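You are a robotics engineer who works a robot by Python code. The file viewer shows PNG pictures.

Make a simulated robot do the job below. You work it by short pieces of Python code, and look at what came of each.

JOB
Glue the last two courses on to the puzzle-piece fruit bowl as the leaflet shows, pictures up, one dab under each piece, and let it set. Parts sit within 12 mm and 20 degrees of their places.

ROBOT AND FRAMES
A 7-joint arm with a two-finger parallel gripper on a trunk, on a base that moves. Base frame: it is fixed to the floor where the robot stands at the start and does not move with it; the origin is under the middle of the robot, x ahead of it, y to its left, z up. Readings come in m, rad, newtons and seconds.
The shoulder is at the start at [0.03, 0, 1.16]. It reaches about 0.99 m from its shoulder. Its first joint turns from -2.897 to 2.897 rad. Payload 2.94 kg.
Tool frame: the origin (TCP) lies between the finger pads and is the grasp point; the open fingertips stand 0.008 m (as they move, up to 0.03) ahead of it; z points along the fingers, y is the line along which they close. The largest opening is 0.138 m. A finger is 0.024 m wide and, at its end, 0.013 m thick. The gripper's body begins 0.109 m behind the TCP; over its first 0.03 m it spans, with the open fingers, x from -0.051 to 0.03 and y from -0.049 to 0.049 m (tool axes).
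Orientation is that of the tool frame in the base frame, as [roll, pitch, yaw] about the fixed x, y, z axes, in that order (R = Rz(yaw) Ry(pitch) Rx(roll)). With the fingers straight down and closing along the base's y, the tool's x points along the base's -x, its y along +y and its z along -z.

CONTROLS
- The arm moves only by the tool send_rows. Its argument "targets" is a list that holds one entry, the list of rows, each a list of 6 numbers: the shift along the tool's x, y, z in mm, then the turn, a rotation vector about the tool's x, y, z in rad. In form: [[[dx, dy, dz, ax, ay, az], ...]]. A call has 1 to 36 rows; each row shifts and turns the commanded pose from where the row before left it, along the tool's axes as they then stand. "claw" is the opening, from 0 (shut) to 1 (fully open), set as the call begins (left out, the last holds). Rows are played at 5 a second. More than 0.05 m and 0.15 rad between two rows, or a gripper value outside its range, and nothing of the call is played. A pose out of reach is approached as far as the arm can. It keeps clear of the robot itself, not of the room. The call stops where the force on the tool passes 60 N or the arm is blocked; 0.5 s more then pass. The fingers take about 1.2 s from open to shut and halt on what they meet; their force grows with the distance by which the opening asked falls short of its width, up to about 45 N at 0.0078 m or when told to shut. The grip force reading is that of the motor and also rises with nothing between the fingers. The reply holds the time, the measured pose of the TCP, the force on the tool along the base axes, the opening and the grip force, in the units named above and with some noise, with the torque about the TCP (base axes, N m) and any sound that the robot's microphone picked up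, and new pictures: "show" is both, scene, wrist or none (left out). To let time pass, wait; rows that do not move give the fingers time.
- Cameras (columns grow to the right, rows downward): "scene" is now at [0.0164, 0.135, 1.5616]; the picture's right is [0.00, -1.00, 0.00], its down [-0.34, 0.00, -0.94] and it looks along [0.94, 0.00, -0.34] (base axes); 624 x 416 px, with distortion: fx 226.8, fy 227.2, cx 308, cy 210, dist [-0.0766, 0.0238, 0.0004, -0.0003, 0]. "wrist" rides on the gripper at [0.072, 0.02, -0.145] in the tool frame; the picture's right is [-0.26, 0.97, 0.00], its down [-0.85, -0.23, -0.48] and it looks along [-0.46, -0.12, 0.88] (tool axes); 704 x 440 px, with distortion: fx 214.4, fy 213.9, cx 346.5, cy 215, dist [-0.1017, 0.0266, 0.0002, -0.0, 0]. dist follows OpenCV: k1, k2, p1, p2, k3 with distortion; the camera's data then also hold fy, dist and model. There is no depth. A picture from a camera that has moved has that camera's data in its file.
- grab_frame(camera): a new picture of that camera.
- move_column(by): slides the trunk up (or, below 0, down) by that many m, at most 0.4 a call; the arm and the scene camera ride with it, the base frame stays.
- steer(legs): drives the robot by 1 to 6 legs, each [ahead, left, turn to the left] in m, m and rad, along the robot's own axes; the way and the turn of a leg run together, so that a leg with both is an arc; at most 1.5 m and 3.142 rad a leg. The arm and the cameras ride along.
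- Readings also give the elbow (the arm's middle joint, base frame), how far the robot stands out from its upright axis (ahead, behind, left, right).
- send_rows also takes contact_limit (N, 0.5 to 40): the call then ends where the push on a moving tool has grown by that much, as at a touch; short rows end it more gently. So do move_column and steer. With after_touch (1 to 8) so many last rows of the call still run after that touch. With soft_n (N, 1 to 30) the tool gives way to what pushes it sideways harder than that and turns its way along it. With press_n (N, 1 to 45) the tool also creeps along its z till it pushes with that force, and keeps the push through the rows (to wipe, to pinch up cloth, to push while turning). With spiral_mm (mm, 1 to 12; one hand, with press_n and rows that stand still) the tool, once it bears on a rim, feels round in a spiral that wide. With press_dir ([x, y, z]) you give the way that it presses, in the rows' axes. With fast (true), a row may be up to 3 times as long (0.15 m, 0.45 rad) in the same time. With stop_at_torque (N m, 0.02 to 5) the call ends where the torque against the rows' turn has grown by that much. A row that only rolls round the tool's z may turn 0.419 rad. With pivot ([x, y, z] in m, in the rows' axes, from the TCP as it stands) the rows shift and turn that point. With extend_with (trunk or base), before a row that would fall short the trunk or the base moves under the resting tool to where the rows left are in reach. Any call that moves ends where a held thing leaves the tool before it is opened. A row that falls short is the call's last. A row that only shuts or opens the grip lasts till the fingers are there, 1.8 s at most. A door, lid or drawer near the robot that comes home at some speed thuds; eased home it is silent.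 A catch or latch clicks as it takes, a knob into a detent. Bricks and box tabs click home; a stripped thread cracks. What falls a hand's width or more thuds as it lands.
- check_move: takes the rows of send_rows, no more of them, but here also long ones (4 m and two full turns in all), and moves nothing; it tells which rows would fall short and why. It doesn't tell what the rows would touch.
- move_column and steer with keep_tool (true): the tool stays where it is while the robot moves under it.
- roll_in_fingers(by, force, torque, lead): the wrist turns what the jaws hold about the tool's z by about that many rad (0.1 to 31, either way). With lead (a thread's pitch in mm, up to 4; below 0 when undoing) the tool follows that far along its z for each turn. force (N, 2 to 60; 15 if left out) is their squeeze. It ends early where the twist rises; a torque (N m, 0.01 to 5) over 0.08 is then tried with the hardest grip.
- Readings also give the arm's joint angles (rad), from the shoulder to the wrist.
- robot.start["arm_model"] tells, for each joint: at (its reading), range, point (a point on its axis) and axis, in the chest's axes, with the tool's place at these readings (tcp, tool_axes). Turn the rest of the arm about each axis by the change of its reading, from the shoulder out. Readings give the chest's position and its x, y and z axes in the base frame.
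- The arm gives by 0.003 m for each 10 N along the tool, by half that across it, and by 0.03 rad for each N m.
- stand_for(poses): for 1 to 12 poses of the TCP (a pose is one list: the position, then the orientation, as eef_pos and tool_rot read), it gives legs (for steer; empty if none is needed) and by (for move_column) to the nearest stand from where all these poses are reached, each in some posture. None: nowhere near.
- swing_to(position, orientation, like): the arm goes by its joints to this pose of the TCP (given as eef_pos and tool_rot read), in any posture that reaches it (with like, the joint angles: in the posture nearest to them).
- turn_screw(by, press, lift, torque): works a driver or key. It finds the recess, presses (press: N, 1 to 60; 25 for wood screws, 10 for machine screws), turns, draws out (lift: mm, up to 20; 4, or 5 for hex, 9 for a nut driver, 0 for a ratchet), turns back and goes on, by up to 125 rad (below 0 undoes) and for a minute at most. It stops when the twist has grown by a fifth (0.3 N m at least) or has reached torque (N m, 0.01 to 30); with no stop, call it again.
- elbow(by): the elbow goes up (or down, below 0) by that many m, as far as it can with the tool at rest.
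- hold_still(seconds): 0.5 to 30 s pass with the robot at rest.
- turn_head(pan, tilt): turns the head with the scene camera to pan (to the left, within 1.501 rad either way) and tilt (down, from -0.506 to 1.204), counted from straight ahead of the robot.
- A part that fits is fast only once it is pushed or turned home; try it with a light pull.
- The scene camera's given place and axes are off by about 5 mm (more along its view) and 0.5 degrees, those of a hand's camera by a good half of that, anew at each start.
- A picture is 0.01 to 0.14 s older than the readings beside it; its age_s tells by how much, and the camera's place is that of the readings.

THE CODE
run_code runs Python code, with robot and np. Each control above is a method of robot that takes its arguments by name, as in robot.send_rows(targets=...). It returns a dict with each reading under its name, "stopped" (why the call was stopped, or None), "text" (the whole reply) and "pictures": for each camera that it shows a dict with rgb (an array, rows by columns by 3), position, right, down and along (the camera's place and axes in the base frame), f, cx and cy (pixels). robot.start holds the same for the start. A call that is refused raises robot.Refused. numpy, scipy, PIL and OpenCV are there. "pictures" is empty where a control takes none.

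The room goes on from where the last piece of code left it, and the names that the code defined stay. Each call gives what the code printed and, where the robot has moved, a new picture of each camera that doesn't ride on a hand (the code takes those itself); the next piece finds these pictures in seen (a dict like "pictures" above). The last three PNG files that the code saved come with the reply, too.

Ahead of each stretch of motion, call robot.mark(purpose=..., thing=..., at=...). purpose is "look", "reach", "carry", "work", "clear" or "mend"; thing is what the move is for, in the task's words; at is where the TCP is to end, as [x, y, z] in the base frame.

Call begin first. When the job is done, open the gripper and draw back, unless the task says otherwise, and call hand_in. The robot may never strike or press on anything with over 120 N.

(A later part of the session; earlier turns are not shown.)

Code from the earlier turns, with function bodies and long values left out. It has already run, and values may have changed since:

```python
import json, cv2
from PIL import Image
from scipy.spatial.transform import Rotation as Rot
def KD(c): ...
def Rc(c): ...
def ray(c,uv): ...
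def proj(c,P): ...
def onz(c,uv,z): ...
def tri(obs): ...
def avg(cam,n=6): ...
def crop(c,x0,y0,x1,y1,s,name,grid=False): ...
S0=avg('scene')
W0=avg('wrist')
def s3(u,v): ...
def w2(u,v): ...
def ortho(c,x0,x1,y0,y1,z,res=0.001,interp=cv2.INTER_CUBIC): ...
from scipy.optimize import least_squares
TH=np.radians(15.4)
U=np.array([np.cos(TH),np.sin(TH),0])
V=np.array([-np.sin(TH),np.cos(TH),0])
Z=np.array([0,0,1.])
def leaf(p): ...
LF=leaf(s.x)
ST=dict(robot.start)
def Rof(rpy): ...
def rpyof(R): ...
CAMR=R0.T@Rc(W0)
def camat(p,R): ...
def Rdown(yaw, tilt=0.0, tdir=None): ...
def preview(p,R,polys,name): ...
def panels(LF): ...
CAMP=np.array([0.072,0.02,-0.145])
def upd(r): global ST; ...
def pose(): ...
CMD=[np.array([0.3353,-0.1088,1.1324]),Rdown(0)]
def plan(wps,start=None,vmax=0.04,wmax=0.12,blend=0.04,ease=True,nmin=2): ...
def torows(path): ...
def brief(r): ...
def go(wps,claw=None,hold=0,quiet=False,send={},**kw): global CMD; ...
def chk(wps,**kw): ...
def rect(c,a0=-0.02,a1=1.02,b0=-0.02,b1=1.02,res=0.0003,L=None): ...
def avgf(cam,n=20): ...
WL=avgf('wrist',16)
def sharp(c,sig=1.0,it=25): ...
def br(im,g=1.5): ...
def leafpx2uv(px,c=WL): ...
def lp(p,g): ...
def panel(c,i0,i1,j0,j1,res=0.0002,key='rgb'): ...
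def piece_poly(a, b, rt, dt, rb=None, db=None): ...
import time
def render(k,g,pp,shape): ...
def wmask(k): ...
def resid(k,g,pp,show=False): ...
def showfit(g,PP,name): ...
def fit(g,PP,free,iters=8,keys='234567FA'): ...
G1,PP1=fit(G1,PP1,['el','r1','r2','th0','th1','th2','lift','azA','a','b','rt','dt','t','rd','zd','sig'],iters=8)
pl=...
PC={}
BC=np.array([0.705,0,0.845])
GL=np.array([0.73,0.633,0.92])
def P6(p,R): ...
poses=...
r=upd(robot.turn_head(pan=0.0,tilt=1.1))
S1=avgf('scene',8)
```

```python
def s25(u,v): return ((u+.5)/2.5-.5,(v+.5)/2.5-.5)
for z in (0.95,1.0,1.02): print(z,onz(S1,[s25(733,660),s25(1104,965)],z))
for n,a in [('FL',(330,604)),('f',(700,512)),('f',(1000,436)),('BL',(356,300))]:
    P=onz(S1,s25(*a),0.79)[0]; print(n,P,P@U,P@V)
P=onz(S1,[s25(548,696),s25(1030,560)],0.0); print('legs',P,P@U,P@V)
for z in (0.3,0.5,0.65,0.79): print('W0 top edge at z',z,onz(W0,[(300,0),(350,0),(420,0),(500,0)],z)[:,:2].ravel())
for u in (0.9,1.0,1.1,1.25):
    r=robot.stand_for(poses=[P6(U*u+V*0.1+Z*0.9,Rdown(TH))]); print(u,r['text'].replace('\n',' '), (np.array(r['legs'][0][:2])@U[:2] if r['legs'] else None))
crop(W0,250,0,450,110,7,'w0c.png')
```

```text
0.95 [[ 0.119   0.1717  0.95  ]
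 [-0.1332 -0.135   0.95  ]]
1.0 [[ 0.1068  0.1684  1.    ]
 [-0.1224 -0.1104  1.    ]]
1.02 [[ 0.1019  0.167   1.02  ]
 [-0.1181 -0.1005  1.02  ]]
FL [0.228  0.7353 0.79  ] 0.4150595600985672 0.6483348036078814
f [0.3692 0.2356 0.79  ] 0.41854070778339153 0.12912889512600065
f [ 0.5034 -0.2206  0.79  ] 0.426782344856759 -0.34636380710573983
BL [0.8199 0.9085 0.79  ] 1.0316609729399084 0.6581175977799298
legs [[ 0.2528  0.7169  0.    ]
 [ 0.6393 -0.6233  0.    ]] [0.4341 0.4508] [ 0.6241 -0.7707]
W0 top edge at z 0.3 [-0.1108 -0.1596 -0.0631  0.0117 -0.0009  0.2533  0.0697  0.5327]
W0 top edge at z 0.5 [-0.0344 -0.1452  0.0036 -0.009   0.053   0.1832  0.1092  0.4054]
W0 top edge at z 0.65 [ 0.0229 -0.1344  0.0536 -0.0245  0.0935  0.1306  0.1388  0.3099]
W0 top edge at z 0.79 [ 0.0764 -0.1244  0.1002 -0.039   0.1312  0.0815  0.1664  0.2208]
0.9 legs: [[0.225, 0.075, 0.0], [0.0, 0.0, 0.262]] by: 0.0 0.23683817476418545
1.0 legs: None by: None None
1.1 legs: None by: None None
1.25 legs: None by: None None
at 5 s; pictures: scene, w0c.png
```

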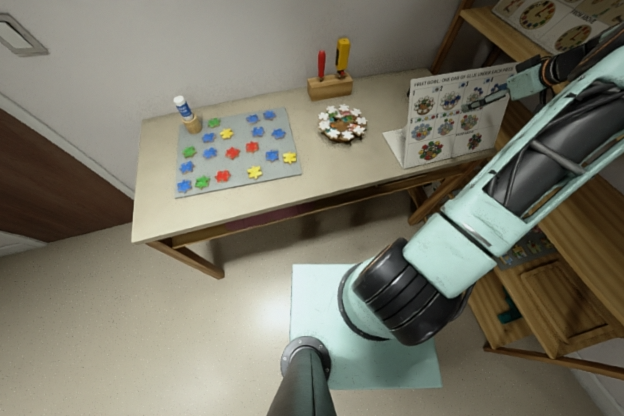

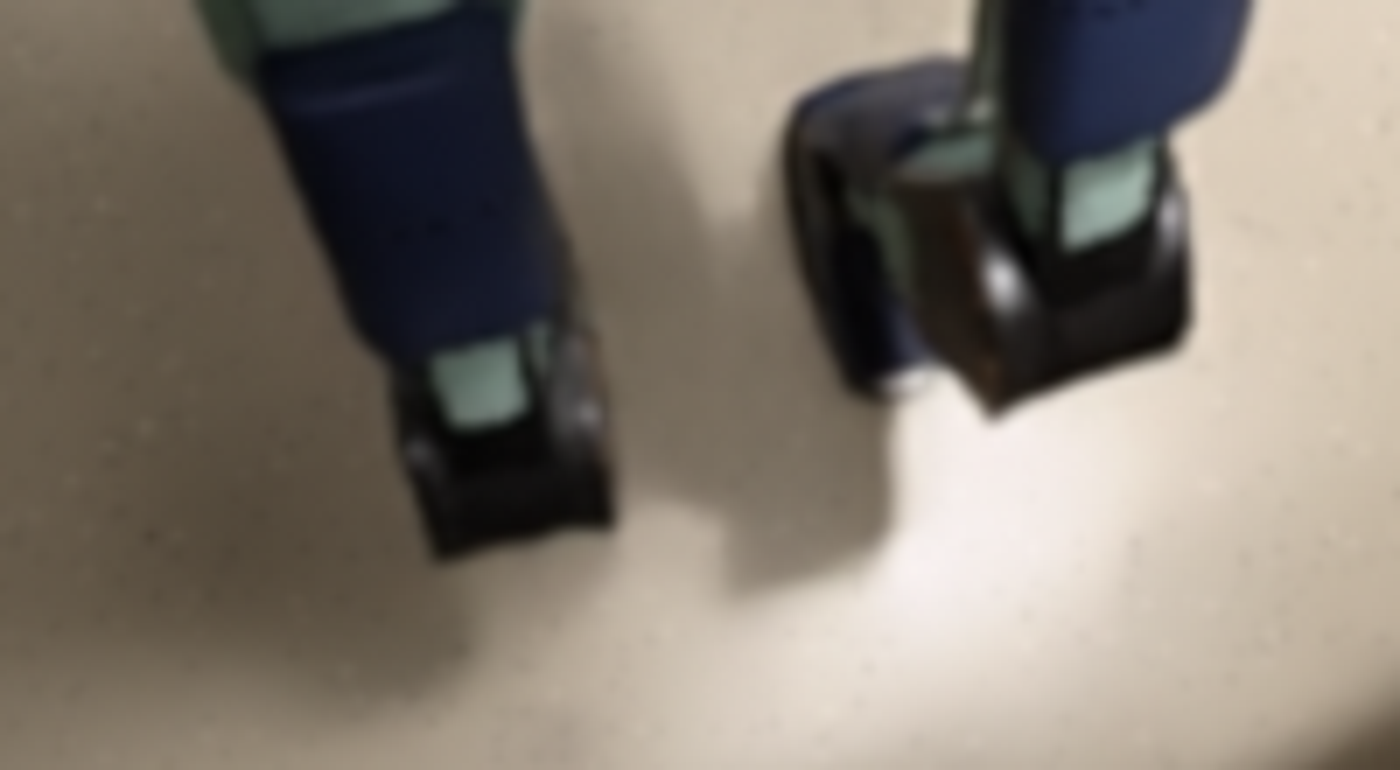

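```python
def uvz(u,v,z): return U*u+V*v+Z*z
def hand_spheres(g=0.138):
    S=[]; kw=0.05+0.3*g
    for s in(-1,1):
        for z in(0.01,-0.01,-0.03): S.append([0,s*(g/2+0.007),z,0.015])
        S.append([0,s*(g/2+0.02),-0.05,0.022]); S.append([0,s*max(g/2+0.012,0.05),-0.075,0.022]); S.append([0,s*0.045,-0.1,0.025])
        for z in(-0.13,-0.16):
            for x in(-0.03,0.01): S.append([x,s*0.03,z,0.03])
    S+=[[0.075,0.02,-0.16,0.038],[0,0,-0.2,0.052],[0,0,-0.24,0.055],[0,0,-0.272,0.06]]
    return np.array(S)
def d_rect(P,L):
    a=L[1]-L[0]; b=L[3]-L[0]; q=P-L[0]; s=np.clip(q@a/(a@a),0,1); t=np.clip(q@b/(b@b),0,1)
    return np.linalg.norm(q-np.outer(s,a)-np.outer(t,b),axis=1)
def d_cyl(P,c,r,ztop):
    dr=np.maximum(np.hypot(P[:,0]-c[0],P[:,1]-c[1])-r,0); dz=np.maximum(P[:,2]-ztop,0); return np.hypot(dr,dz)
OBS={'leaf':lambda P:d_rect(P,LF),'wall':lambda P:1.03-P@U,'tools':lambda P:np.minimum(d_cyl(P,(0.96,0.065),0.03,1.0),d_cyl(P,(0.98,-0.02),0.04,1.03)),'glue':lambda P:d_cyl(P,GL,0.03,0.96)}
def clear(path,g=0.138,skip=()):
    S=hand_spheres(g); out={}
    for n,f in OBS.items():
        if n in skip: continue
        out[n]=round(float(min((f(p+S[:,:3]@R.T)-S[:,3]).min() for p,R in path)),3)
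    return out
pB=uvz(0.61,-0.15,1.01); RB=Rdown(0.1,0.08)
w=[(np.array([0.53,-0.27,1.07]),Rdown(0.35,0.35,TH)),(np.array([0.55,-0.07,1.06]),Rdown(0.2,0.15)),(pB,RB)]
print(clear(plan(w)),len(plan(w))); chk(w)
print(tri([(S0,s3(555,884)),(S1,s25(447,246)),]), tri([(S0,s3(959,765)),(S1,s25(805,128))]))
```

```text
{'leaf': 0.04, 'wall': 0.366, 'tools': 0.281, 'glue': 0.498} 16
every row is in reach
(array([0.5994, 0.5371, 1.0554]), [0.0018, 0.0018]) (array([0.8292, 0.0876, 1.0692]), [0.0007, 0.0007])
at 5 s; pictures: scene
```

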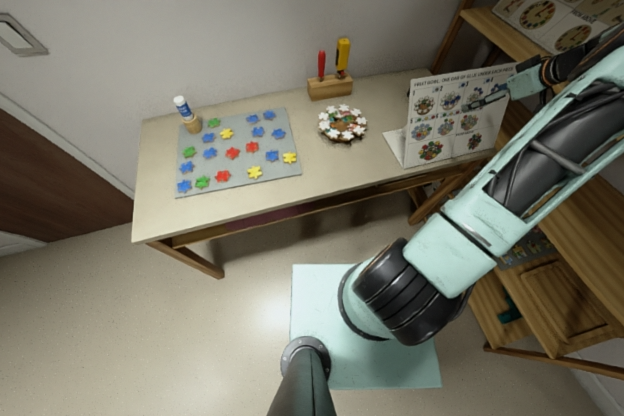

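```python
robot.mark(purpose='look',thing='fruit bowl, on the way to the glue',at=[float(x) for x in pB])
go(w)
WB=avgf('wrist',12); SB=avgf('scene',8)
def tcp_from(c):
    R=Rc(c)@CAMR.T; return c['position']-R@CAMP,R
print(tcp_from(WB)[0]-CMD[0], Rot.from_matrix(tcp_from(WB)[1]@CMD[1].T).as_rotvec(), ST['chest position'])
Image.fromarray(WB['rgb']).resize((1408,880),Image.BICUBIC).save('w1.png')
Image.fromarray(ortho(sharp(WB,0.9,12),0.57,0.84,-0.135,0.135,0.845,0.0003)).save('o1.png')
```

```text
t 8.1 pos [0.6287, 0.0188, 1.0116] rot [-3.14, 0.081, -3.039] F [-0.2, 0.7, 0.0] gap 0.1379 grip 0.0 stopped None
   ["joints allow a turn about the tool's z of: [3.665, -3.491]"]
   err mm [0.7684 1.4251 1.6   ] rad [-0.0015 -0.0012  0.0025] rows 15
[-0.0007  0.0005  0.0013] [-0.0024 -0.0003 -0.0003] [-0.0004, -0.0001, 1.1602]
at 8 s; pictures: scene, w1.png, o1.png
```

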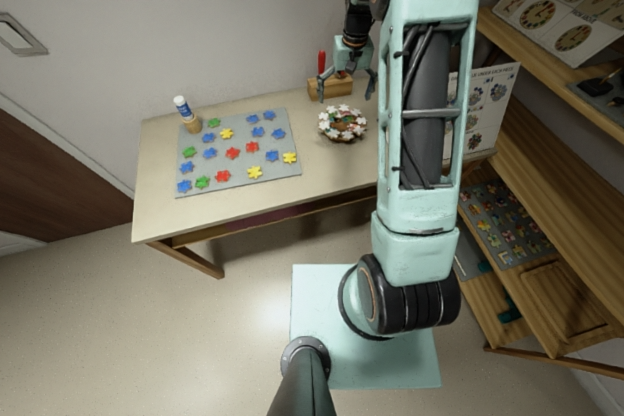

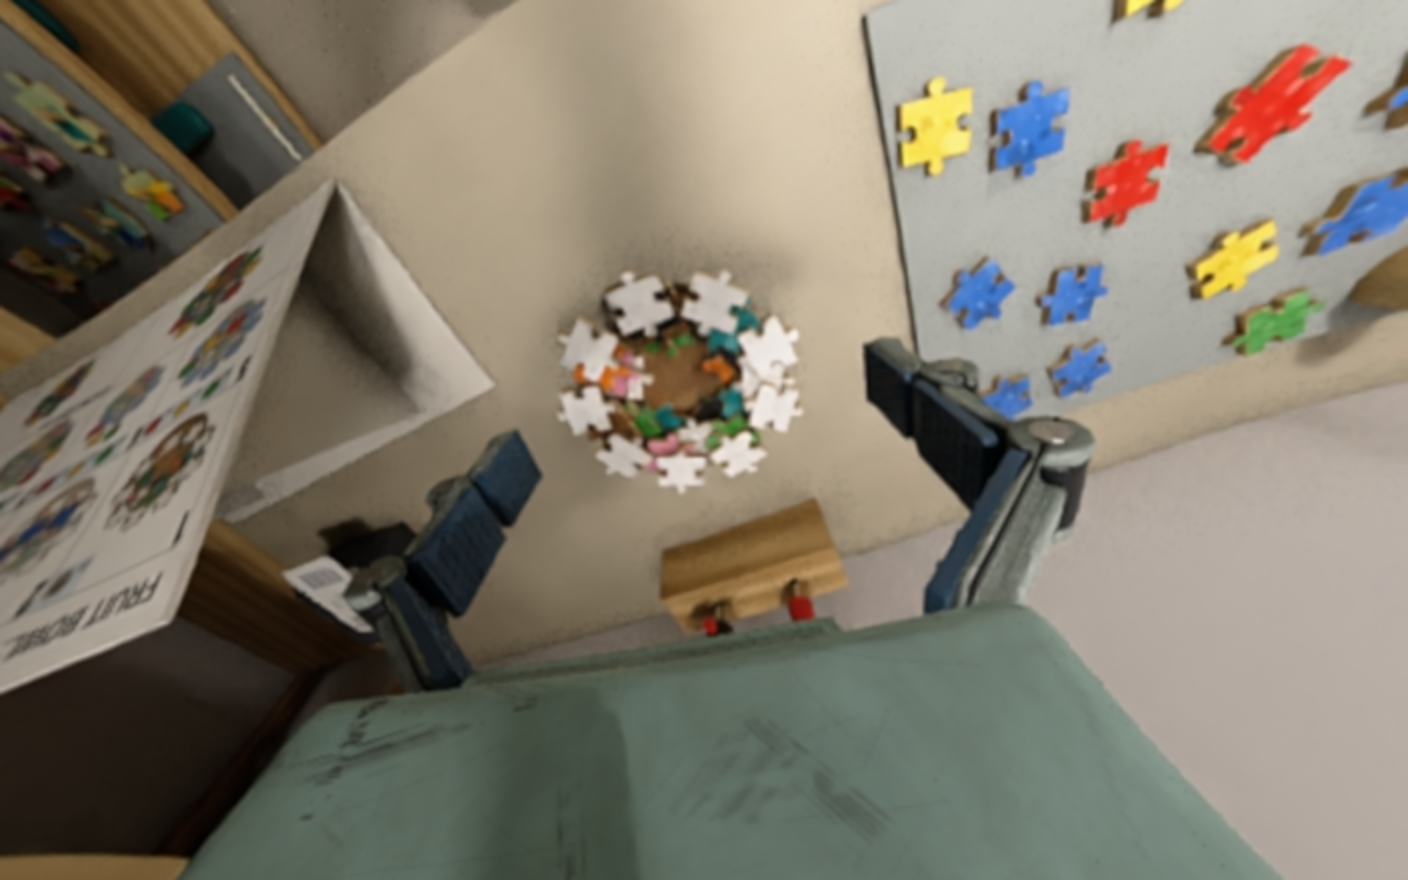

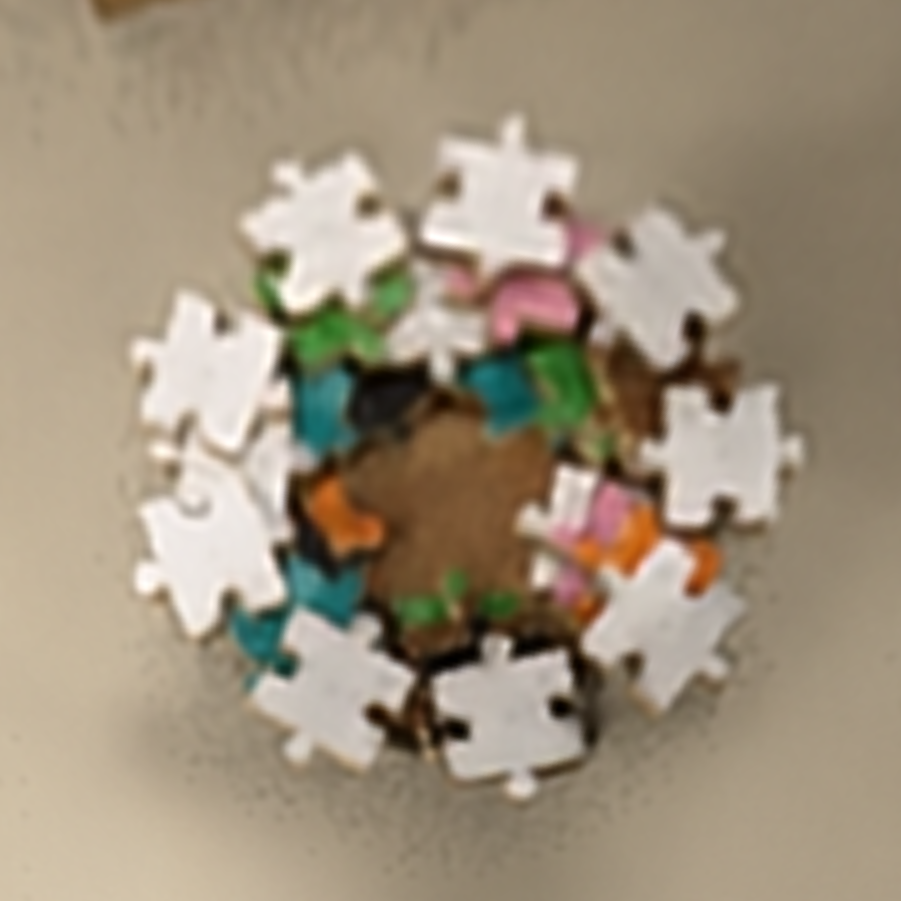

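```python
tgt=uvz(0.235,0.15,0); th=0.265
d=Rot.from_euler('z',-th/2).apply(tgt-[0.0013,0,0])/(np.sin(th/2)/(th/2)); print(tgt,d)
endp=tgt+Rot.from_euler('z',th).apply(CMD[0]); 
pth=[(tgt*t+Rot.from_euler('z',th*t).apply(CMD[0]),Rot.from_euler('z',th*t).as_matrix()@CMD[1]) for t in np.linspace(0,1,12)]; print(endp,clear(pth))
robot.mark(purpose='reach',thing='glue bottle',at=[float(x) for x in endp])
r=upd(robot.steer(legs=[[float(d[0]),float(d[1]),th]])); print(r['text'])
WM1=avgf('wrist',12); S2=avgf('scene',8)
CMD=list(tcp_from(WM1)); print(CMD[0])
Image.fromarray(WM1['rgb']).resize((1408,880),Image.BICUBIC).save('w1.png')
Image.fromarray(S2['rgb']).resize((1560,1040),Image.BICUBIC).save('s1.png')
```

```text
[0.1867 0.207  0.    ] [0.2118 0.1812 0.    ]
[0.7882 0.3882 1.01  ] {'leaf': 0.098, 'wall': 0.115, 'tools': 0.186, 'glue': 0.137}
time_s: 10.4
eef_pos: [0.7893, 0.3783, 1.0108]
tool_rot: [-3.14, 0.082, -2.778]
ft_force: [0.2, -0.2, -0.1]
moment: [-0.01, -0.03, 0.0]
finger_gap: 0.1379
grip_force: 0.1
joint angles: [-0.119, 0.682, -0.141, 1.389, 0.113, 0.995, -0.148]
elbow: [0.4527, 0.2949, 1.4192]
trunk travel left (down, up): [-0.38, 0.073]
robot x, y, heading: [0.1902, 0.199, 0.259]
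stands out: [0.671, 0.283, 0.283, 0.283]
chest position: [0.1869, 0.1989, 1.1587]
chest axes: [[0.9664, 0.2571, -0.0001], [-0.2571, 0.9664, -0.0002], [0.0, 0.0002, 1.0]]
head pan, tilt: [0.0, 1.098]
[0.7881 0.3771 1.0108]
at 10 s; pictures: scene, w1.png, s1.png
```

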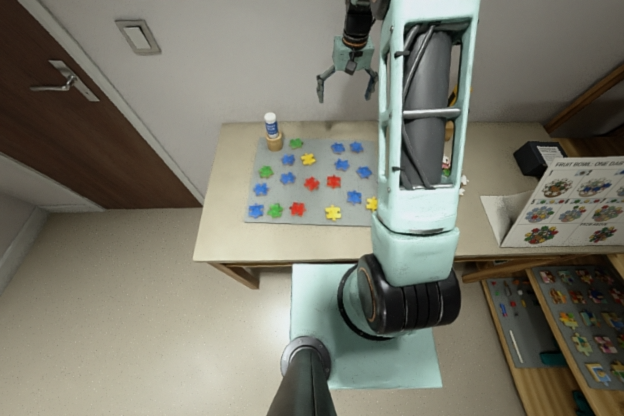

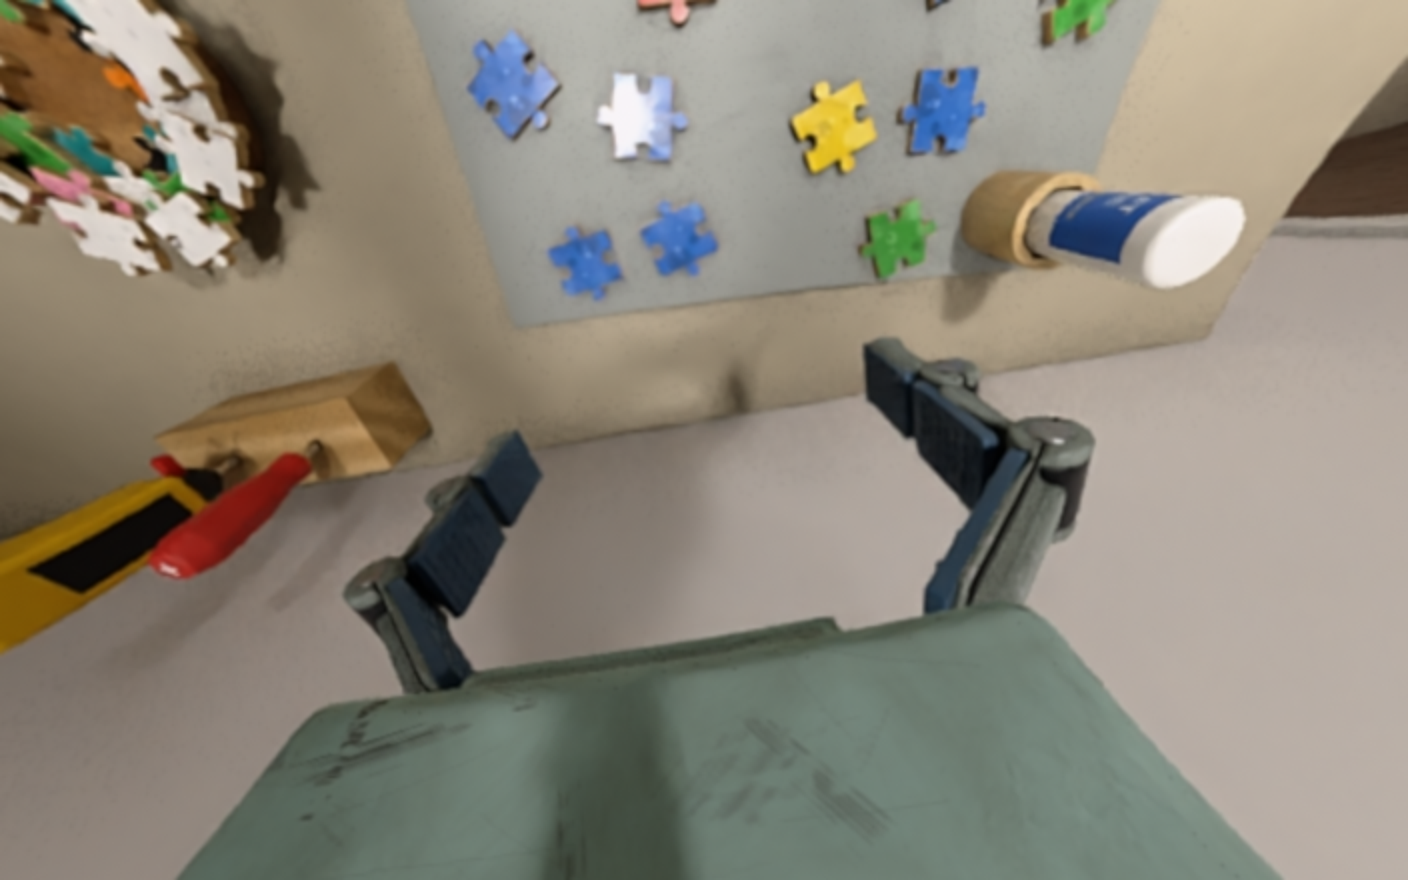

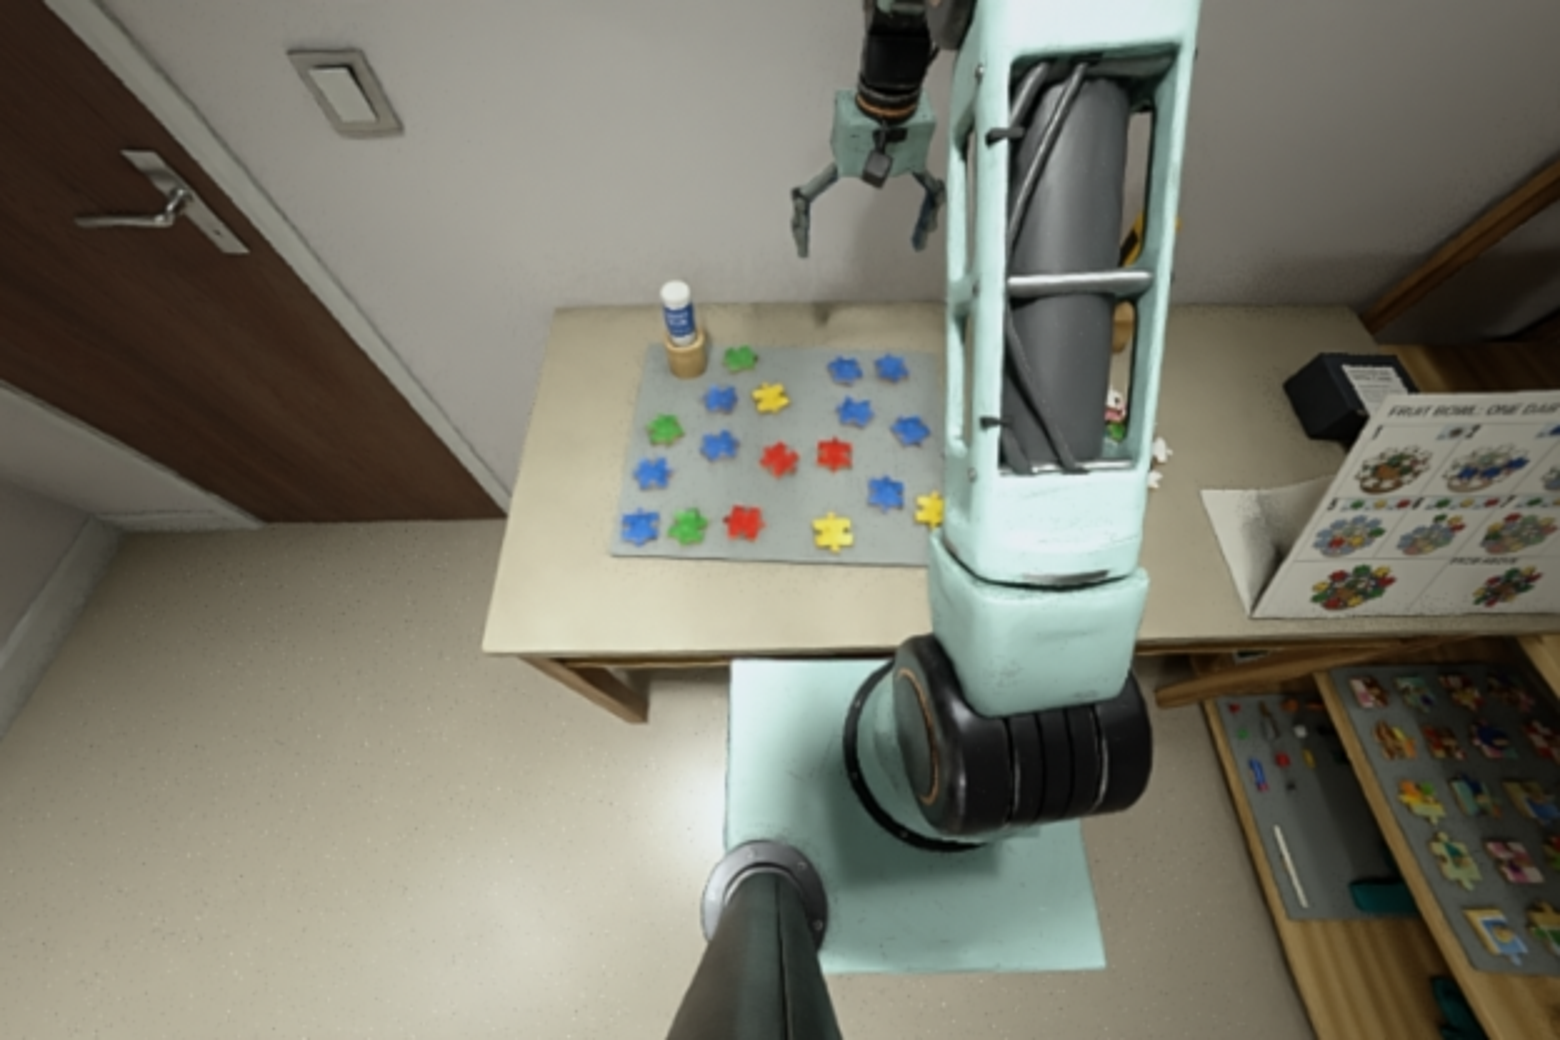

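```python
WM1s=sharp(WM1,0.9,12)
a=ortho(WM1s,0.62,0.86,0.2,0.68,0.802,0.0003); Image.fromarray(a).save('o1.png')
crop(WM1s,470,70,640,160,8,'w1.png')
im=crop(sharp(S2,0.9,15),250,100,300,160,12,'s1.png'); im2=crop(sharp(S2,0.9,15),505,130,575,190,12,'s1.png')
Image.fromarray(np.hstack([np.array(im),np.array(im2)])).save('s1.png')
```

```text
at 10 s; pictures: o1.png, w1.png, s1.png
```

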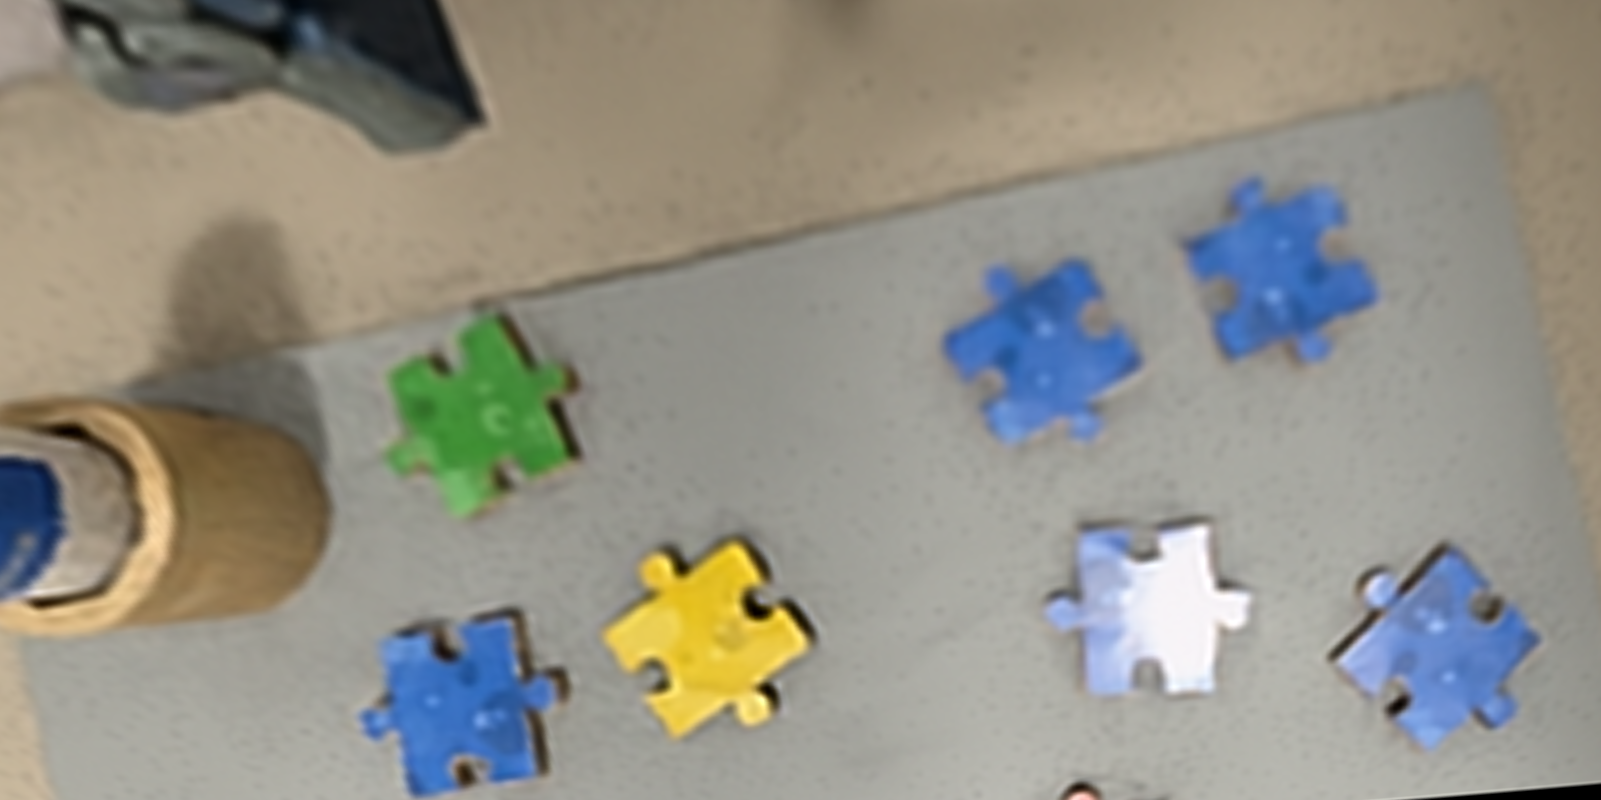

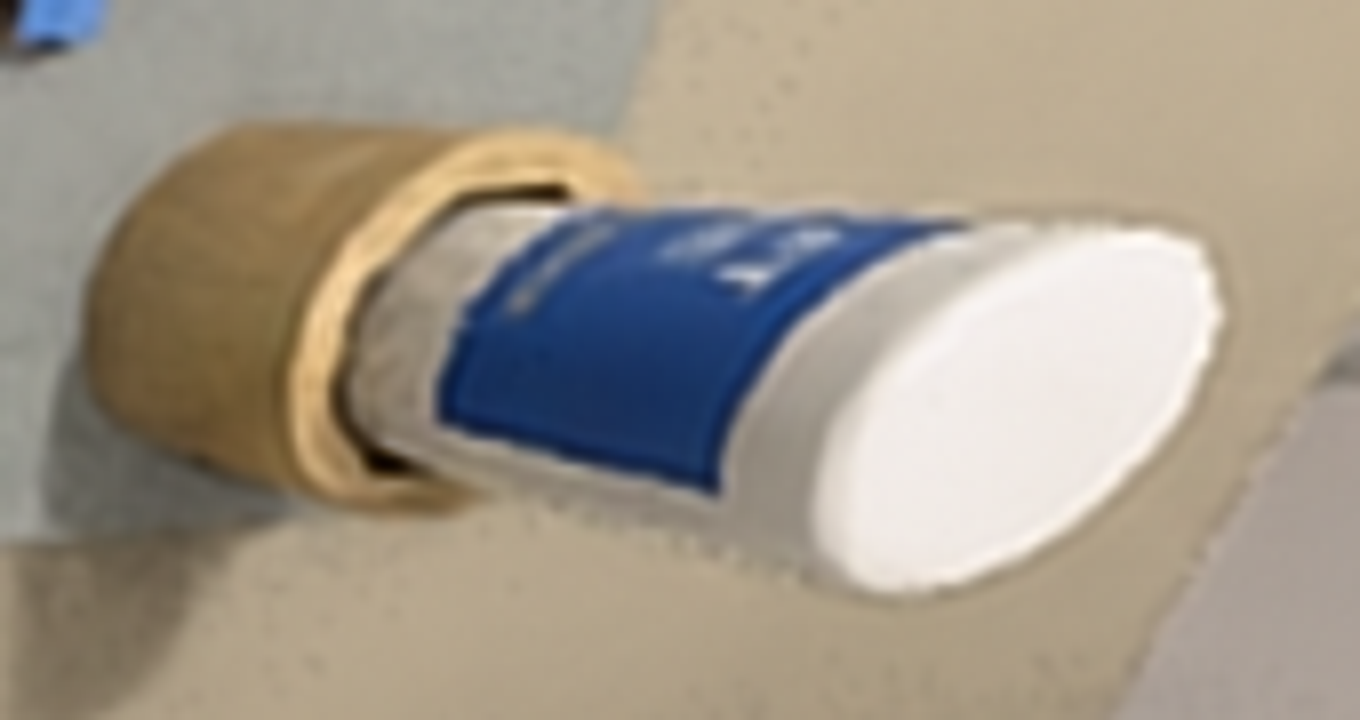

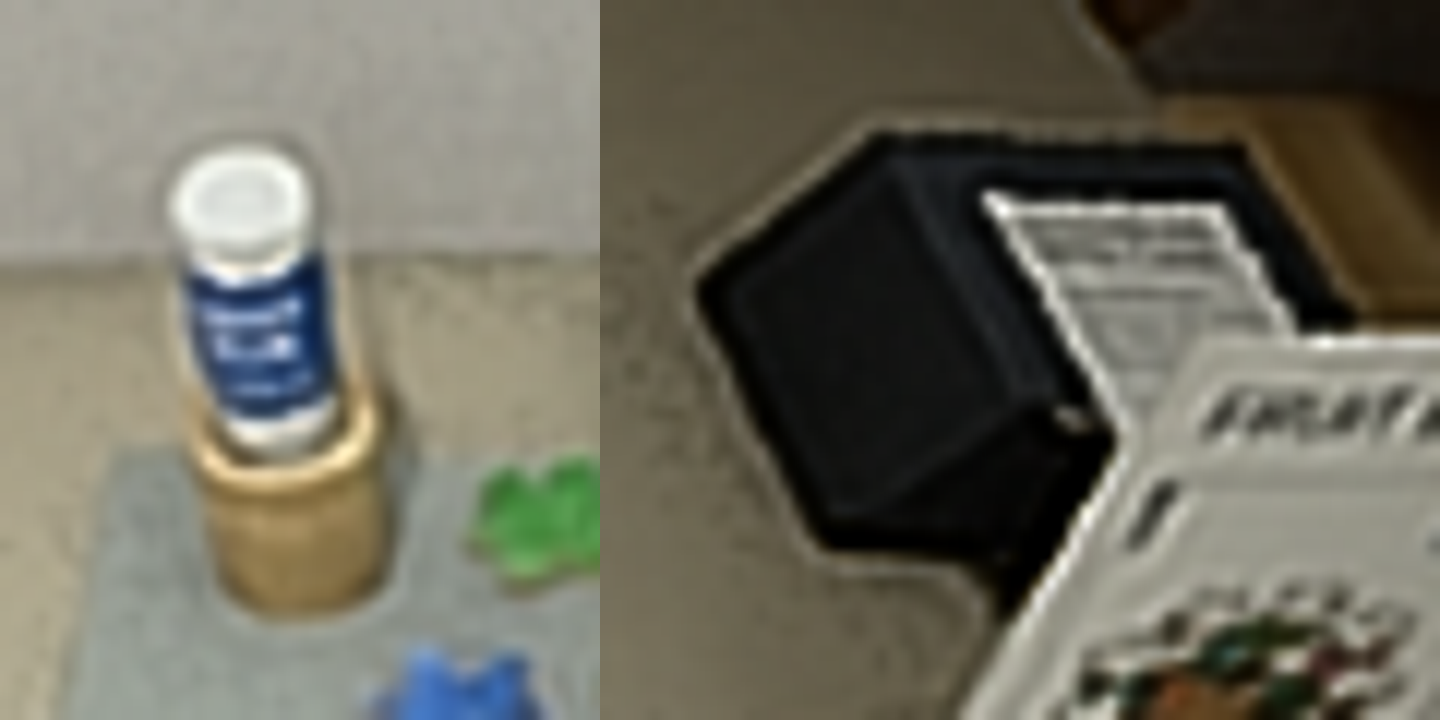

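```python
def sdf(x,y,sh):
    a,b,rt,dt,rb,db=sh; x=np.abs(x); y=np.abs(y)
    qx=x-a/2; qy=y-b/2; box=np.hypot(np.maximum(qx,0),np.maximum(qy,0))+np.minimum(np.maximum(qx,qy),0)
    tab=np.minimum(np.hypot(x-a/2-dt,y)-rt,np.maximum(y-0.7*rt,x-a/2-dt))
    bl=np.minimum(np.hypot(x,y-b/2+db)-rb,np.maximum(x-0.7*rb,b/2-db-y))
    return np.maximum(np.minimum(box,tab),-bl)
EXT={'wrist':np.zeros(6),'scene':np.zeros(6)}
def cal(c,e=None):
    if e is None: e=EXT['wrist' if c['f']<220 else 'scene']
    M=Rc(c); d=dict(c); M2=M@Rot.from_rotvec(e[3:6]).as_matrix()
    d.update(position=c['position']+M@e[:3],right=M2[:,0],down=M2[:,1],along=M2[:,2]); return d
class Patch:
    def __init__(s,c,P,rad=0.038,sig=None,valid=None):
        s.c=c; cc=cal(c); t=np.linspace(0,2*np.pi,24,endpoint=False); uv=proj(cc,np.array(P)+np.c_[np.cos(t),np.sin(t),0*t]*rad)
        x0,y0=np.floor(uv.min(0)).astype(int)-3; x1,y1=np.ceil(uv.max(0)).astype(int)+4
        H,W=c['rgb'].shape[:2]; s.ok=x0>-8 and y0>-8 and x1<W+8 and y1<H+8 and ((np.array(P)-c['position'])@c['along'])>0.05
        if not s.ok: return
        s.ss=ss=2 if (x1-x0)<70 else 1; s.w,s.h=x1-x0,y1-y0; s.x0,s.y0=x0,y0
        X,Y=np.meshgrid(x0+(np.arange(s.w*ss)+.5)/ss-.5,y0+(np.arange(s.h*ss)+.5)/ss-.5)
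        s.d=ray(c,np.c_[X.ravel(),Y.ravel()])@Rc(c); s.shape=X.shape
        m=np.zeros((s.h,s.w),np.uint8); cv2.fillPoly(m,[np.round(uv-[x0,y0]).astype(np.int32)],1)
        xx,yy=np.meshgrid(np.arange(x0,x1),np.arange(y0,y1)); ins=(xx>=0)&(yy>=0)&(xx<W)&(yy<H)
        xx=xx.clip(0,W-1); yy=yy.clip(0,H-1); s.m=(m>0)&ins
        if valid is not None: s.m&=valid[yy,xx]
        s.frac=s.m.sum()/max(1,m.sum()); s.img=c.get('f32',c['rgb'].astype(np.float32))[yy,xx]
        s.px=np.linalg.norm(np.array(P)-c['position'])/c['f']/ss; s.sig=sig or (0.95 if c['f']<220 else 0.75)
    def xy(s,z,e=None):
        cc=cal(s.c,e); d=s.d@Rc(cc).T; t=(z-cc['position'][2])/d[:,2]
        return cc['position'][0]+d[:,0]*t,cc['position'][1]+d[:,1]*t,d[:,0]/-d[:,2],d[:,1]/-d[:,2]
    def down(s,m):
        m=m.reshape(s.shape).astype(np.float32)
        if s.ss>1: m=cv2.resize(m,(s.w,s.h),interpolation=cv2.INTER_AREA)
        return cv2.GaussianBlur(m,(0,0),s.sig)
    def layers(s,q,z,sh,t,e=None):
        X,Y,gx,gy=s.xy(z,e); c_,s_=np.cos(q[2]),np.sin(q[2]); out=[]
        for k in(0,0.33,0.67,1):
            x=X+gx*t*k-q[0]; y=Y+gy*t*k-q[1]; out.append(np.clip(0.5-sdf(x*c_+y*s_,-x*s_+y*c_,sh)/s.px,0,1))
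        top=s.down(out[0]); al=s.down(np.max(out,0)); return top,al-top,1-al
    def res(s,q,z,sh,t,e=None,show=False):
        B=np.stack(s.layers(q,z,sh,t,e),-1); A=B[s.m]; y=s.img[s.m]
        co=np.linalg.solve(A.T@A+np.diag([0,0.5,0])+1e-6*np.eye(3),A.T@y+np.outer([0,0.5,0],[90,65,35]))
        if show: return B@co
        r=(A@co-y).ravel()/20; return np.sign(r)*np.sqrt(2*(np.sqrt(1+r*r)-1))
SH=np.array([0.040,0.050,0.005,0.005,0.005,0.005]); TK=0.007; ZP=0.802
def fitp(pa,q,z,sh=None,scan=False):
    sh=SH if sh is None else sh; q=np.array(q,float)
    if scan:
        best=None
        for yaw in np.arange(0,np.pi,np.pi/6):
            o=least_squares(lambda v:pa.res(v,z,sh,TK),[q[0],q[1],yaw],x_scale=[.001,.001,.05],diff_step=None,max_nfev=12)
            if best is None or o.cost<best.cost: best=o
        q=best.x
    o=least_squares(lambda v:pa.res(v,z,sh,TK),q,x_scale=[.001,.001,.05],max_nfev=20); return o.x,o.cost/pa.m.sum()
# mask of the open hand in the wrist picture
HM=np.ones((440,704),np.uint8)
cv2.fillPoly(HM,[np.array([(425,165),(492,175),(552,205),(552,275),(520,300),(704,440),(704,300),(640,440),(60,440),(150,345),(190,340),(165,290),(210,238),(262,208),(278,240),(240,330),(455,300),(470,258),(428,205)])],0)
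cv2.fillPoly(HM,[np.array([(60,440),(150,345),(420,303),(520,296),(650,440)])],0); HM=HM>0
VIEWS={'S0':S0,'S1':S1,'S2':S2,'W0':W0,'WB':WB,'WM1':WM1}
t=time.time(); OB={}
for k in PC:
    vs=[v for v in('WM1','WB','W0','S2','S1','S0') if not(v=='S2' and k=='y2')]; q=None
    for v in vs:
        c=VIEWS[v]; pa=Patch(c,PC[k] if q is None else [q[0],q[1],ZP],rad=0.042,valid=HM if v[0]=='W' else None)
        if not pa.ok or pa.frac<0.9: continue
        qq,cost=fitp(pa,[*PC[k][:2],0] if q is None else q,ZP,scan=q is None)
        if q is None: q=qq
        OB[k,v]=qq
    print(k,' | '.join('%s %.1f %.1f %.0f'%(v,OB[k,v][0]*1e3,OB[k,v][1]*1e3,np.degrees(OB[k,v][2])) for v in vs if (k,v) in OB))
print(time.time()-t)
```

```text
b1 S2 435.6 592.1 30 | S1 445.3 599.8 28 | S0 431.2 597.1 29
g1 W0 440.4 528.4 -0 | S2 452.1 526.3 -0 | S1 461.0 533.6 -0 | S0 447.0 532.5 -0
r1 W0 466.2 456.3 95 | S2 478.4 454.5 95 | S1 488.6 460.3 94 | S0 472.8 460.2 95
y1 W0 482.3 336.8 28 | S2 494.7 333.0 28 | S1 493.2 336.4 29 | S0 488.9 340.1 27
b2 S2 522.4 605.8 118 | S1 532.4 612.9 116 | S0 516.4 610.4 115
g2 W0 585.1 614.8 32 | S2 601.2 616.9 31 | S1 606.9 620.6 32 | S0 595.5 621.3 31
b3 W0 577.9 527.6 120 | S2 593.1 525.8 120 | S1 579.3 526.0 120 | S0 586.6 532.3 120
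r2 WB 570.7 439.9 62 | W0 576.6 436.1 63 | S2 592.7 433.4 62 | S1 599.9 440.1 60 | S0 585.1 440.0 62
r3 WB 600.8 363.8 9 | S2 623.0 357.6 9 | S1 600.8 363.8 9 | S0 615.3 364.7 9
b4 WB 554.9 278.9 6 | S2 576.2 271.3 5 | S1 554.9 278.9 6 | S0 568.8 279.5 7
y2 WB 544.5 208.8 3 | S1 561.2 202.6 2 | S0 558.1 210.1 3
b5 WM1 648.5 542.8 94 | W0 661.2 550.7 93 | S2 649.4 543.1 94 | S1 648.6 540.8 94 | S0 661.5 547.5 93
y3 WM1 668.4 468.3 31 | WB 676.6 482.3 32 | W0 680.8 477.5 31 | S2 671.0 467.3 32 | S1 668.5 468.4 31 | S0 682.8 477.1 31
b6 WM1 700.6 349.8 90 | WB 685.2 349.4 93 | S2 707.8 343.0 90 | S1 717.5 350.3 89 | S0 700.9 350.3 90
b7 WM1 669.0 248.1 92 | WB 674.2 260.2 91 | S2 671.3 249.3 92 | S1 669.3 248.7 91 | S0 683.3 257.9 91
g3 WM1 742.2 535.4 152 | WB 745.1 545.7 150 | W0 746.5 541.3 151 | S2 742.3 535.4 152 | S1 742.9 531.0 152 | S0 751.9 546.0 150
b8 WM1 761.0 371.2 61 | S2 766.8 375.3 61 | S1 760.6 371.6 61 | S0 775.6 379.2 60
b9 WM1 783.2 295.8 151 | S2 803.4 299.8 149 | S1 784.4 296.0 150 | S0 782.7 298.8 151
35.0221483707428
at 10 s; pictures: none, as the robot has not moved
```

```python
def gn(f,x,steps,it=10,tol=0.05,maxstep=8):
    x=np.array(x,float); steps=np.array(steps,float); r=f(x); c=r@r; lam=1e-3
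    for _ in range(it):
        J=np.stack([(f(x+e*steps)-r) for e in np.eye(len(x))],1); H=J.T@J; g=J.T@r; ok=False
        for _ in range(5):
            d=-np.linalg.solve(H+lam*np.diag(np.diag(H))+1e-9*np.eye(len(x)),g); d*=min(1,maxstep/max(np.abs(d).max(),1e-9)); r2=f(x+d*steps)
            if r2@r2<c: x=x+d*steps; r=r2; c=r@r; lam/=3; ok=True; break
            lam=lam*10+0.01
        if not ok or np.abs(d).max()<tol: break
    return x,c
def colmask(im,col):
    im=im.astype(np.float32); r,g,b=im[...,0],im[...,1],im[...,2]
    return {'b':(b-r>25)&(b-g>12),'g':(g-r>20)&(g-b>25),'r':(r-g>55)&(r-b>55),'y':(r-b>75)&(g-b>65)}[col]
def centroid(c,P,col,z,rad=0.04):
    P=np.array(P[:2],float)
    for _ in range(3):
        o=ortho(cal(c),P[0]-rad,P[0]+rad,P[1]-rad,P[1]+rad,z,0.001,cv2.INTER_LINEAR); m=colmask(o,col)
        ii,jj=np.nonzero(m); k=np.hypot(ii-rad*1e3,jj-rad*1e3)<rad*1e3*0.95
        if k.sum()<300: return P
        P=P+[rad-ii[k].mean()*1e-3,rad-jj[k].mean()*1e-3]
    return P
def fitp(pa,q,z,sh=None,scan=False):
    sh=SH if sh is None else sh; q=np.array(q,float); f=lambda v:pa.res(v,z,sh,TK)
    if scan:
        ys=np.arange(0,np.pi,np.pi/18); cs=[np.sum(f([q[0],q[1],y])**2) for y in ys]
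        c0=[gn(f,[q[0],q[1],ys[i]],[.0004,.0004,.015],it=5) for i in np.argsort(cs)[:4]]; q=min(c0,key=lambda a:a[1])[0]
    x,c=gn(f,q,[.0003,.0003,.01]); return x,c/pa.m.sum()
t=time.time(); OB={}
for k in PC:
    vs=[v for v in('WM1','WB','W0','S2','S1','S0') if not(v=='S2' and k=='y2')]; q=None
    for v in vs:
        c=VIEWS[v]
        if not Patch(c,PC[k]).ok: continue
        P=centroid(c,PC[k],k[0],ZP); pa=Patch(c,[*P,ZP],rad=0.038,valid=HM if v[0]=='W' else None)
        if not pa.ok or pa.frac<0.9: continue
        qq,cost=fitp(pa,[*P,0 if q is None else q[2]],ZP,scan=q is None)
        if q is None: q=qq
        OB[k,v]=qq
    print(k,' | '.join('%s %.1f %.1f %.0f'%(v,OB[k,v][0]*1e3,OB[k,v][1]*1e3,np.degrees(OB[k,v][2])) for v in vs if (k,v) in OB))
print(time.time()-t)
```

```text
b1 S2 435.8 592.3 20 | S1 445.0 599.6 19 | S0 430.6 596.6 19
g1 W0 440.7 528.7 -0 | S2 453.1 526.7 -1 | S1 461.6 534.2 1 | S0 447.1 532.5 -1
r1 W0 466.5 456.4 98 | S2 478.6 454.7 97 | S1 488.2 460.3 98 | S0 472.7 460.4 98
y1 W0 482.7 337.1 18 | S2 494.8 332.8 19 | S1 504.7 339.5 18 | S0 488.9 339.9 18
b2 S2 522.4 605.8 111 | S1 532.6 612.7 110 | S0 516.8 610.3 110
g2 W0 585.4 615.3 37 | S2 601.6 617.4 37 | S1 611.1 623.4 34 | S0 595.6 621.4 35
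b3 W0 578.2 527.9 120 | S2 593.4 526.0 121 | S1 603.6 534.0 119 | S0 586.8 532.5 120
r2 WB 570.9 440.1 63 | W0 576.7 436.3 64 | S2 591.6 433.7 64 | S1 602.3 441.0 63 | S0 585.1 440.0 63
r3 WB 600.9 364.0 11 | S2 622.9 357.7 10 | S1 633.3 364.3 11 | S0 615.8 364.9 13
b4 WB 554.8 279.0 8 | S2 576.4 272.0 8 | S1 586.6 279.1 7 | S0 568.9 279.8 9
y2 WB 544.5 208.9 5 | S1 574.9 209.0 6 | S0 558.2 210.4 5
b5 WM1 648.9 542.0 100 | W0 661.7 551.7 100 | S2 678.5 550.6 103 | S1 689.0 559.0 97 | S0 672.2 556.5 100
y3 WM1 668.8 467.8 35 | WB 676.5 482.8 35 | W0 681.1 478.3 34 | S2 699.2 475.9 34 | S1 709.1 484.5 35 | S0 692.1 483.0 36
b6 WM1 676.1 335.5 94 | WB 685.5 349.3 92 | S2 708.0 343.0 92 | S1 718.8 350.7 91 | S0 700.9 350.4 91
b7 WM1 665.5 248.3 45 | WB 673.5 260.9 45 | S2 696.6 252.9 43 | S1 707.3 260.7 46 | S0 688.3 262.0 45
g3 WM1 736.5 536.0 119 | WB 744.1 551.4 119 | W0 747.9 545.1 119 | S2 768.2 544.6 121 | S1 779.0 554.6 120 | S0 759.6 552.3 119
b8 WM1 755.1 367.6 31 | S2 788.4 374.4 31 | S1 798.7 381.3 33 | S0 779.3 382.0 32
b9 WM1 779.0 296.5 22 | S2 812.4 302.1 23 | S1 823.0 310.8 22 | S0 804.0 310.7 20
14.825792074203491
at 10 s; pictures: none, as the robot has not moved
```

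```python
OBS2=[(k,v,proj(VIEWS[v],[q[0],q[1],ZP])[0]) for (k,v),q in OB.items()]
KS=list(PC)
def ba(p,vs=None,prior=True):
    ew,es,z=p[:6],p[6:12],p[12]; P=p[13:13+36].reshape(-1,2); r=[]
    cs={v:cal(c,ew if v[0]=='W' else es) for v,c in VIEWS.items()}
    for k,v,uv in OBS2:
        if vs and v not in vs: continue
        r.append((proj(cs[v],[*P[KS.index(k)],z])[0]-uv)/0.15)
    r=np.concatenate(r)
    return np.r_[r,ew[:3]/0.003,ew[3:]/0.005,es[:3]/0.005,es[3:]/0.009,(P-np.array([PC[k][:2] for k in KS])).ravel()/0.3]
p0=np.r_[np.zeros(12),0.81,np.array([PC[k][:2] for k in KS]).ravel()]
for vs in (None,['S0','S1','W0','WB'],['W0','WB','WM1'],['S0','S1','S2']):
    s=least_squares(lambda p:ba(p,vs),p0,x_scale=0.001); print(vs,s.x[:13],'rms',np.sqrt(np.mean(s.fun[:-48]**2))*0.15)
    if vs is None:
        rr=s.fun[:-48].reshape(-1,2)*0.15
        for v in VIEWS: print('  ',v,np.array([rr[i] for i,o in enumerate(OBS2) if o[1]==v]).mean(0),np.array([rr[i] for i,o in enumerate(OBS2) if o[1]==v]).std(0))
```

```text
None [ 0.0008 -0.0042 -0.0042 -0.0078 -0.0007 -0.0025  0.0091  0.0077  0.0139 -0.0074 -0.0062 -0.0014  0.8176] rms 0.17325311278805236
   S0 [-0.0106 -0.0147] [0.0969 0.1062]
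   S1 [-0.0483 -0.0241] [0.1619 0.0961]
   S2 [0.0583 0.0406] [0.1739 0.1241]
   W0 [0.0618 0.1412] [0.1486 0.1194]
   WB [-0.1235 -0.1946] [0.1983 0.2218]
   WM1 [0.083  0.0781] [0.2867 0.2243]
['S0', 'S1', 'W0', 'WB'] [ 0.003  -0.0025 -0.001  -0.0053  0.003  -0.0003  0.0048  0.0039  0.0142 -0.0082 -0.0049 -0.0029  0.8174] rms 0.08521581716732443
['W0', 'WB', 'WM1'] [ 0.0026 -0.0004 -0.0036 -0.0149 -0.0017 -0.0069 -0.     -0.      0.     -0.     -0.      0.      0.818 ] rms 0.16176798108987786
['S0', 'S1', 'S2'] [ 0.      0.      0.      0.      0.      0.      0.0034  0.0041  0.0142 -0.0124 -0.0035 -0.003   0.8133] rms 0.08252647205247433
at 10 s; pictures: none, as the robot has not moved
```

```python
def shiftcam(c,o):
    Rz=Rot.from_euler('z',o[2]).as_matrix(); d=dict(c); c0=np.array([0.65,0.3,0])
    d.update(position=c0+Rz@(c['position']-c0)+[o[0],o[1],0],right=Rz@c['right'],down=Rz@c['down'],along=Rz@c['along']); return d
PRE=('S0','S1','W0','WB')
def ba(p):
    ew,es,z=p[:6],p[6:12],p[12]; P=p[16:16+36].reshape(-1,2); r=[]
    cs={v:cal(shiftcam(c,p[13:16]) if v in PRE else c,ew if v[0]=='W' else es) for v,c in VIEWS.items()}
    for k,v,uv in OBS2: r.append((proj(cs[v],[*P[KS.index(k)],z])[0]-uv)/0.12)
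    return np.r_[np.concatenate(r),ew[:3]/0.003,ew[3:]/0.005,es[:3]/[0.005,0.005,0.012],es[3:]/0.009,p[13:16]/0.005]
s=least_squares(ba,np.r_[np.zeros(12),0.81,0,0,0,np.array([PC[k][:2] for k in KS]).ravel()],x_scale=0.001)
print(s.x[:16],'rms',np.sqrt(np.mean(s.fun[:-15]**2))*0.12); print('sd',np.sqrt(np.diag(np.linalg.inv(s.jac.T@s.jac)))[:18])
EXT['wrist']=s.x[:6].copy(); EXT['scene']=s.x[6:12].copy(); ZP=s.x[12]; DRV=s.x[13:16].copy()
PQ={k:np.r_[s.x[16+2*i:18+2*i],[q for (kk,v),q in OB.items() if kk==k][0][2]] for i,k in enumerate(KS)}
V2={v:shiftcam(c,DRV) if v in PRE else c for v,c in VIEWS.items()}
# shape
items=[(k,'WM1') for k in('b5','y3','g3','b8','b9')]+[(k,'WB') for k in('y2','b4','r3','r2','y3')]
pas=[Patch(V2[v],[*PQ[k][:2],ZP],rad=0.036,valid=HM) for k,v in items]
SH=SH*0.95
for rep in range(3):
    qs=[fitp(pa,PQ[k],ZP)[0] for pa,(k,v) in zip(pas,items)]
    x,c=gn(lambda v:np.concatenate([pa.res(q,ZP,v[:6],v[6]) for pa,q in zip(pas,qs)]),np.r_[SH,TK],[.0003]*7); SH=x[:6]; TK=x[6]; print(x*1e3,c)
print([((q-PQ[k])*[1e3,1e3,57.3]).round(1).tolist() for q,(k,v) in zip(qs,items)])
```

```text
[ 0.0079 -0.0047 -0.0068 -0.0073 -0.0008 -0.0032  0.0023  0.0076  0.0137 -0.0064 -0.0067 -0.0014  0.82   -0.0023  0.0001 -0.0055] rms 0.14054686084677206
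sd [0.0023 0.0013 0.0017 0.0011 0.0006 0.0005 0.0024 0.0009 0.0004 0.0015 0.0007 0.0003 0.0021 0.0005 0.0005 0.0007 0.0012 0.0022]
[37.6631 47.4935  5.1348  4.7015  4.8187  5.147   7.9498] 23515.7213942616
[37.5609 47.5304  5.1946  4.6832  4.8491  5.1891  8.3237] 23109.78967081709
[37.5132 47.5418  5.2146  4.6756  4.8682  5.2022  8.5732] 23052.104746134424
[[-0.1, -0.0, 0.3], [-0.1, -0.4, 0.1], [0.0, -0.1, 0.1], [0.0, 0.0, 0.0], [0.0, 0.0, 0.0], [-0.0, 0.2, -0.1], [-0.0, 0.5, -0.2], [0.1, 0.6, -0.2], [0.3, 0.5, 0.1], [0.3, 1.0, 0.1]]
at 10 s; pictures: none, as the robot has not moved
```

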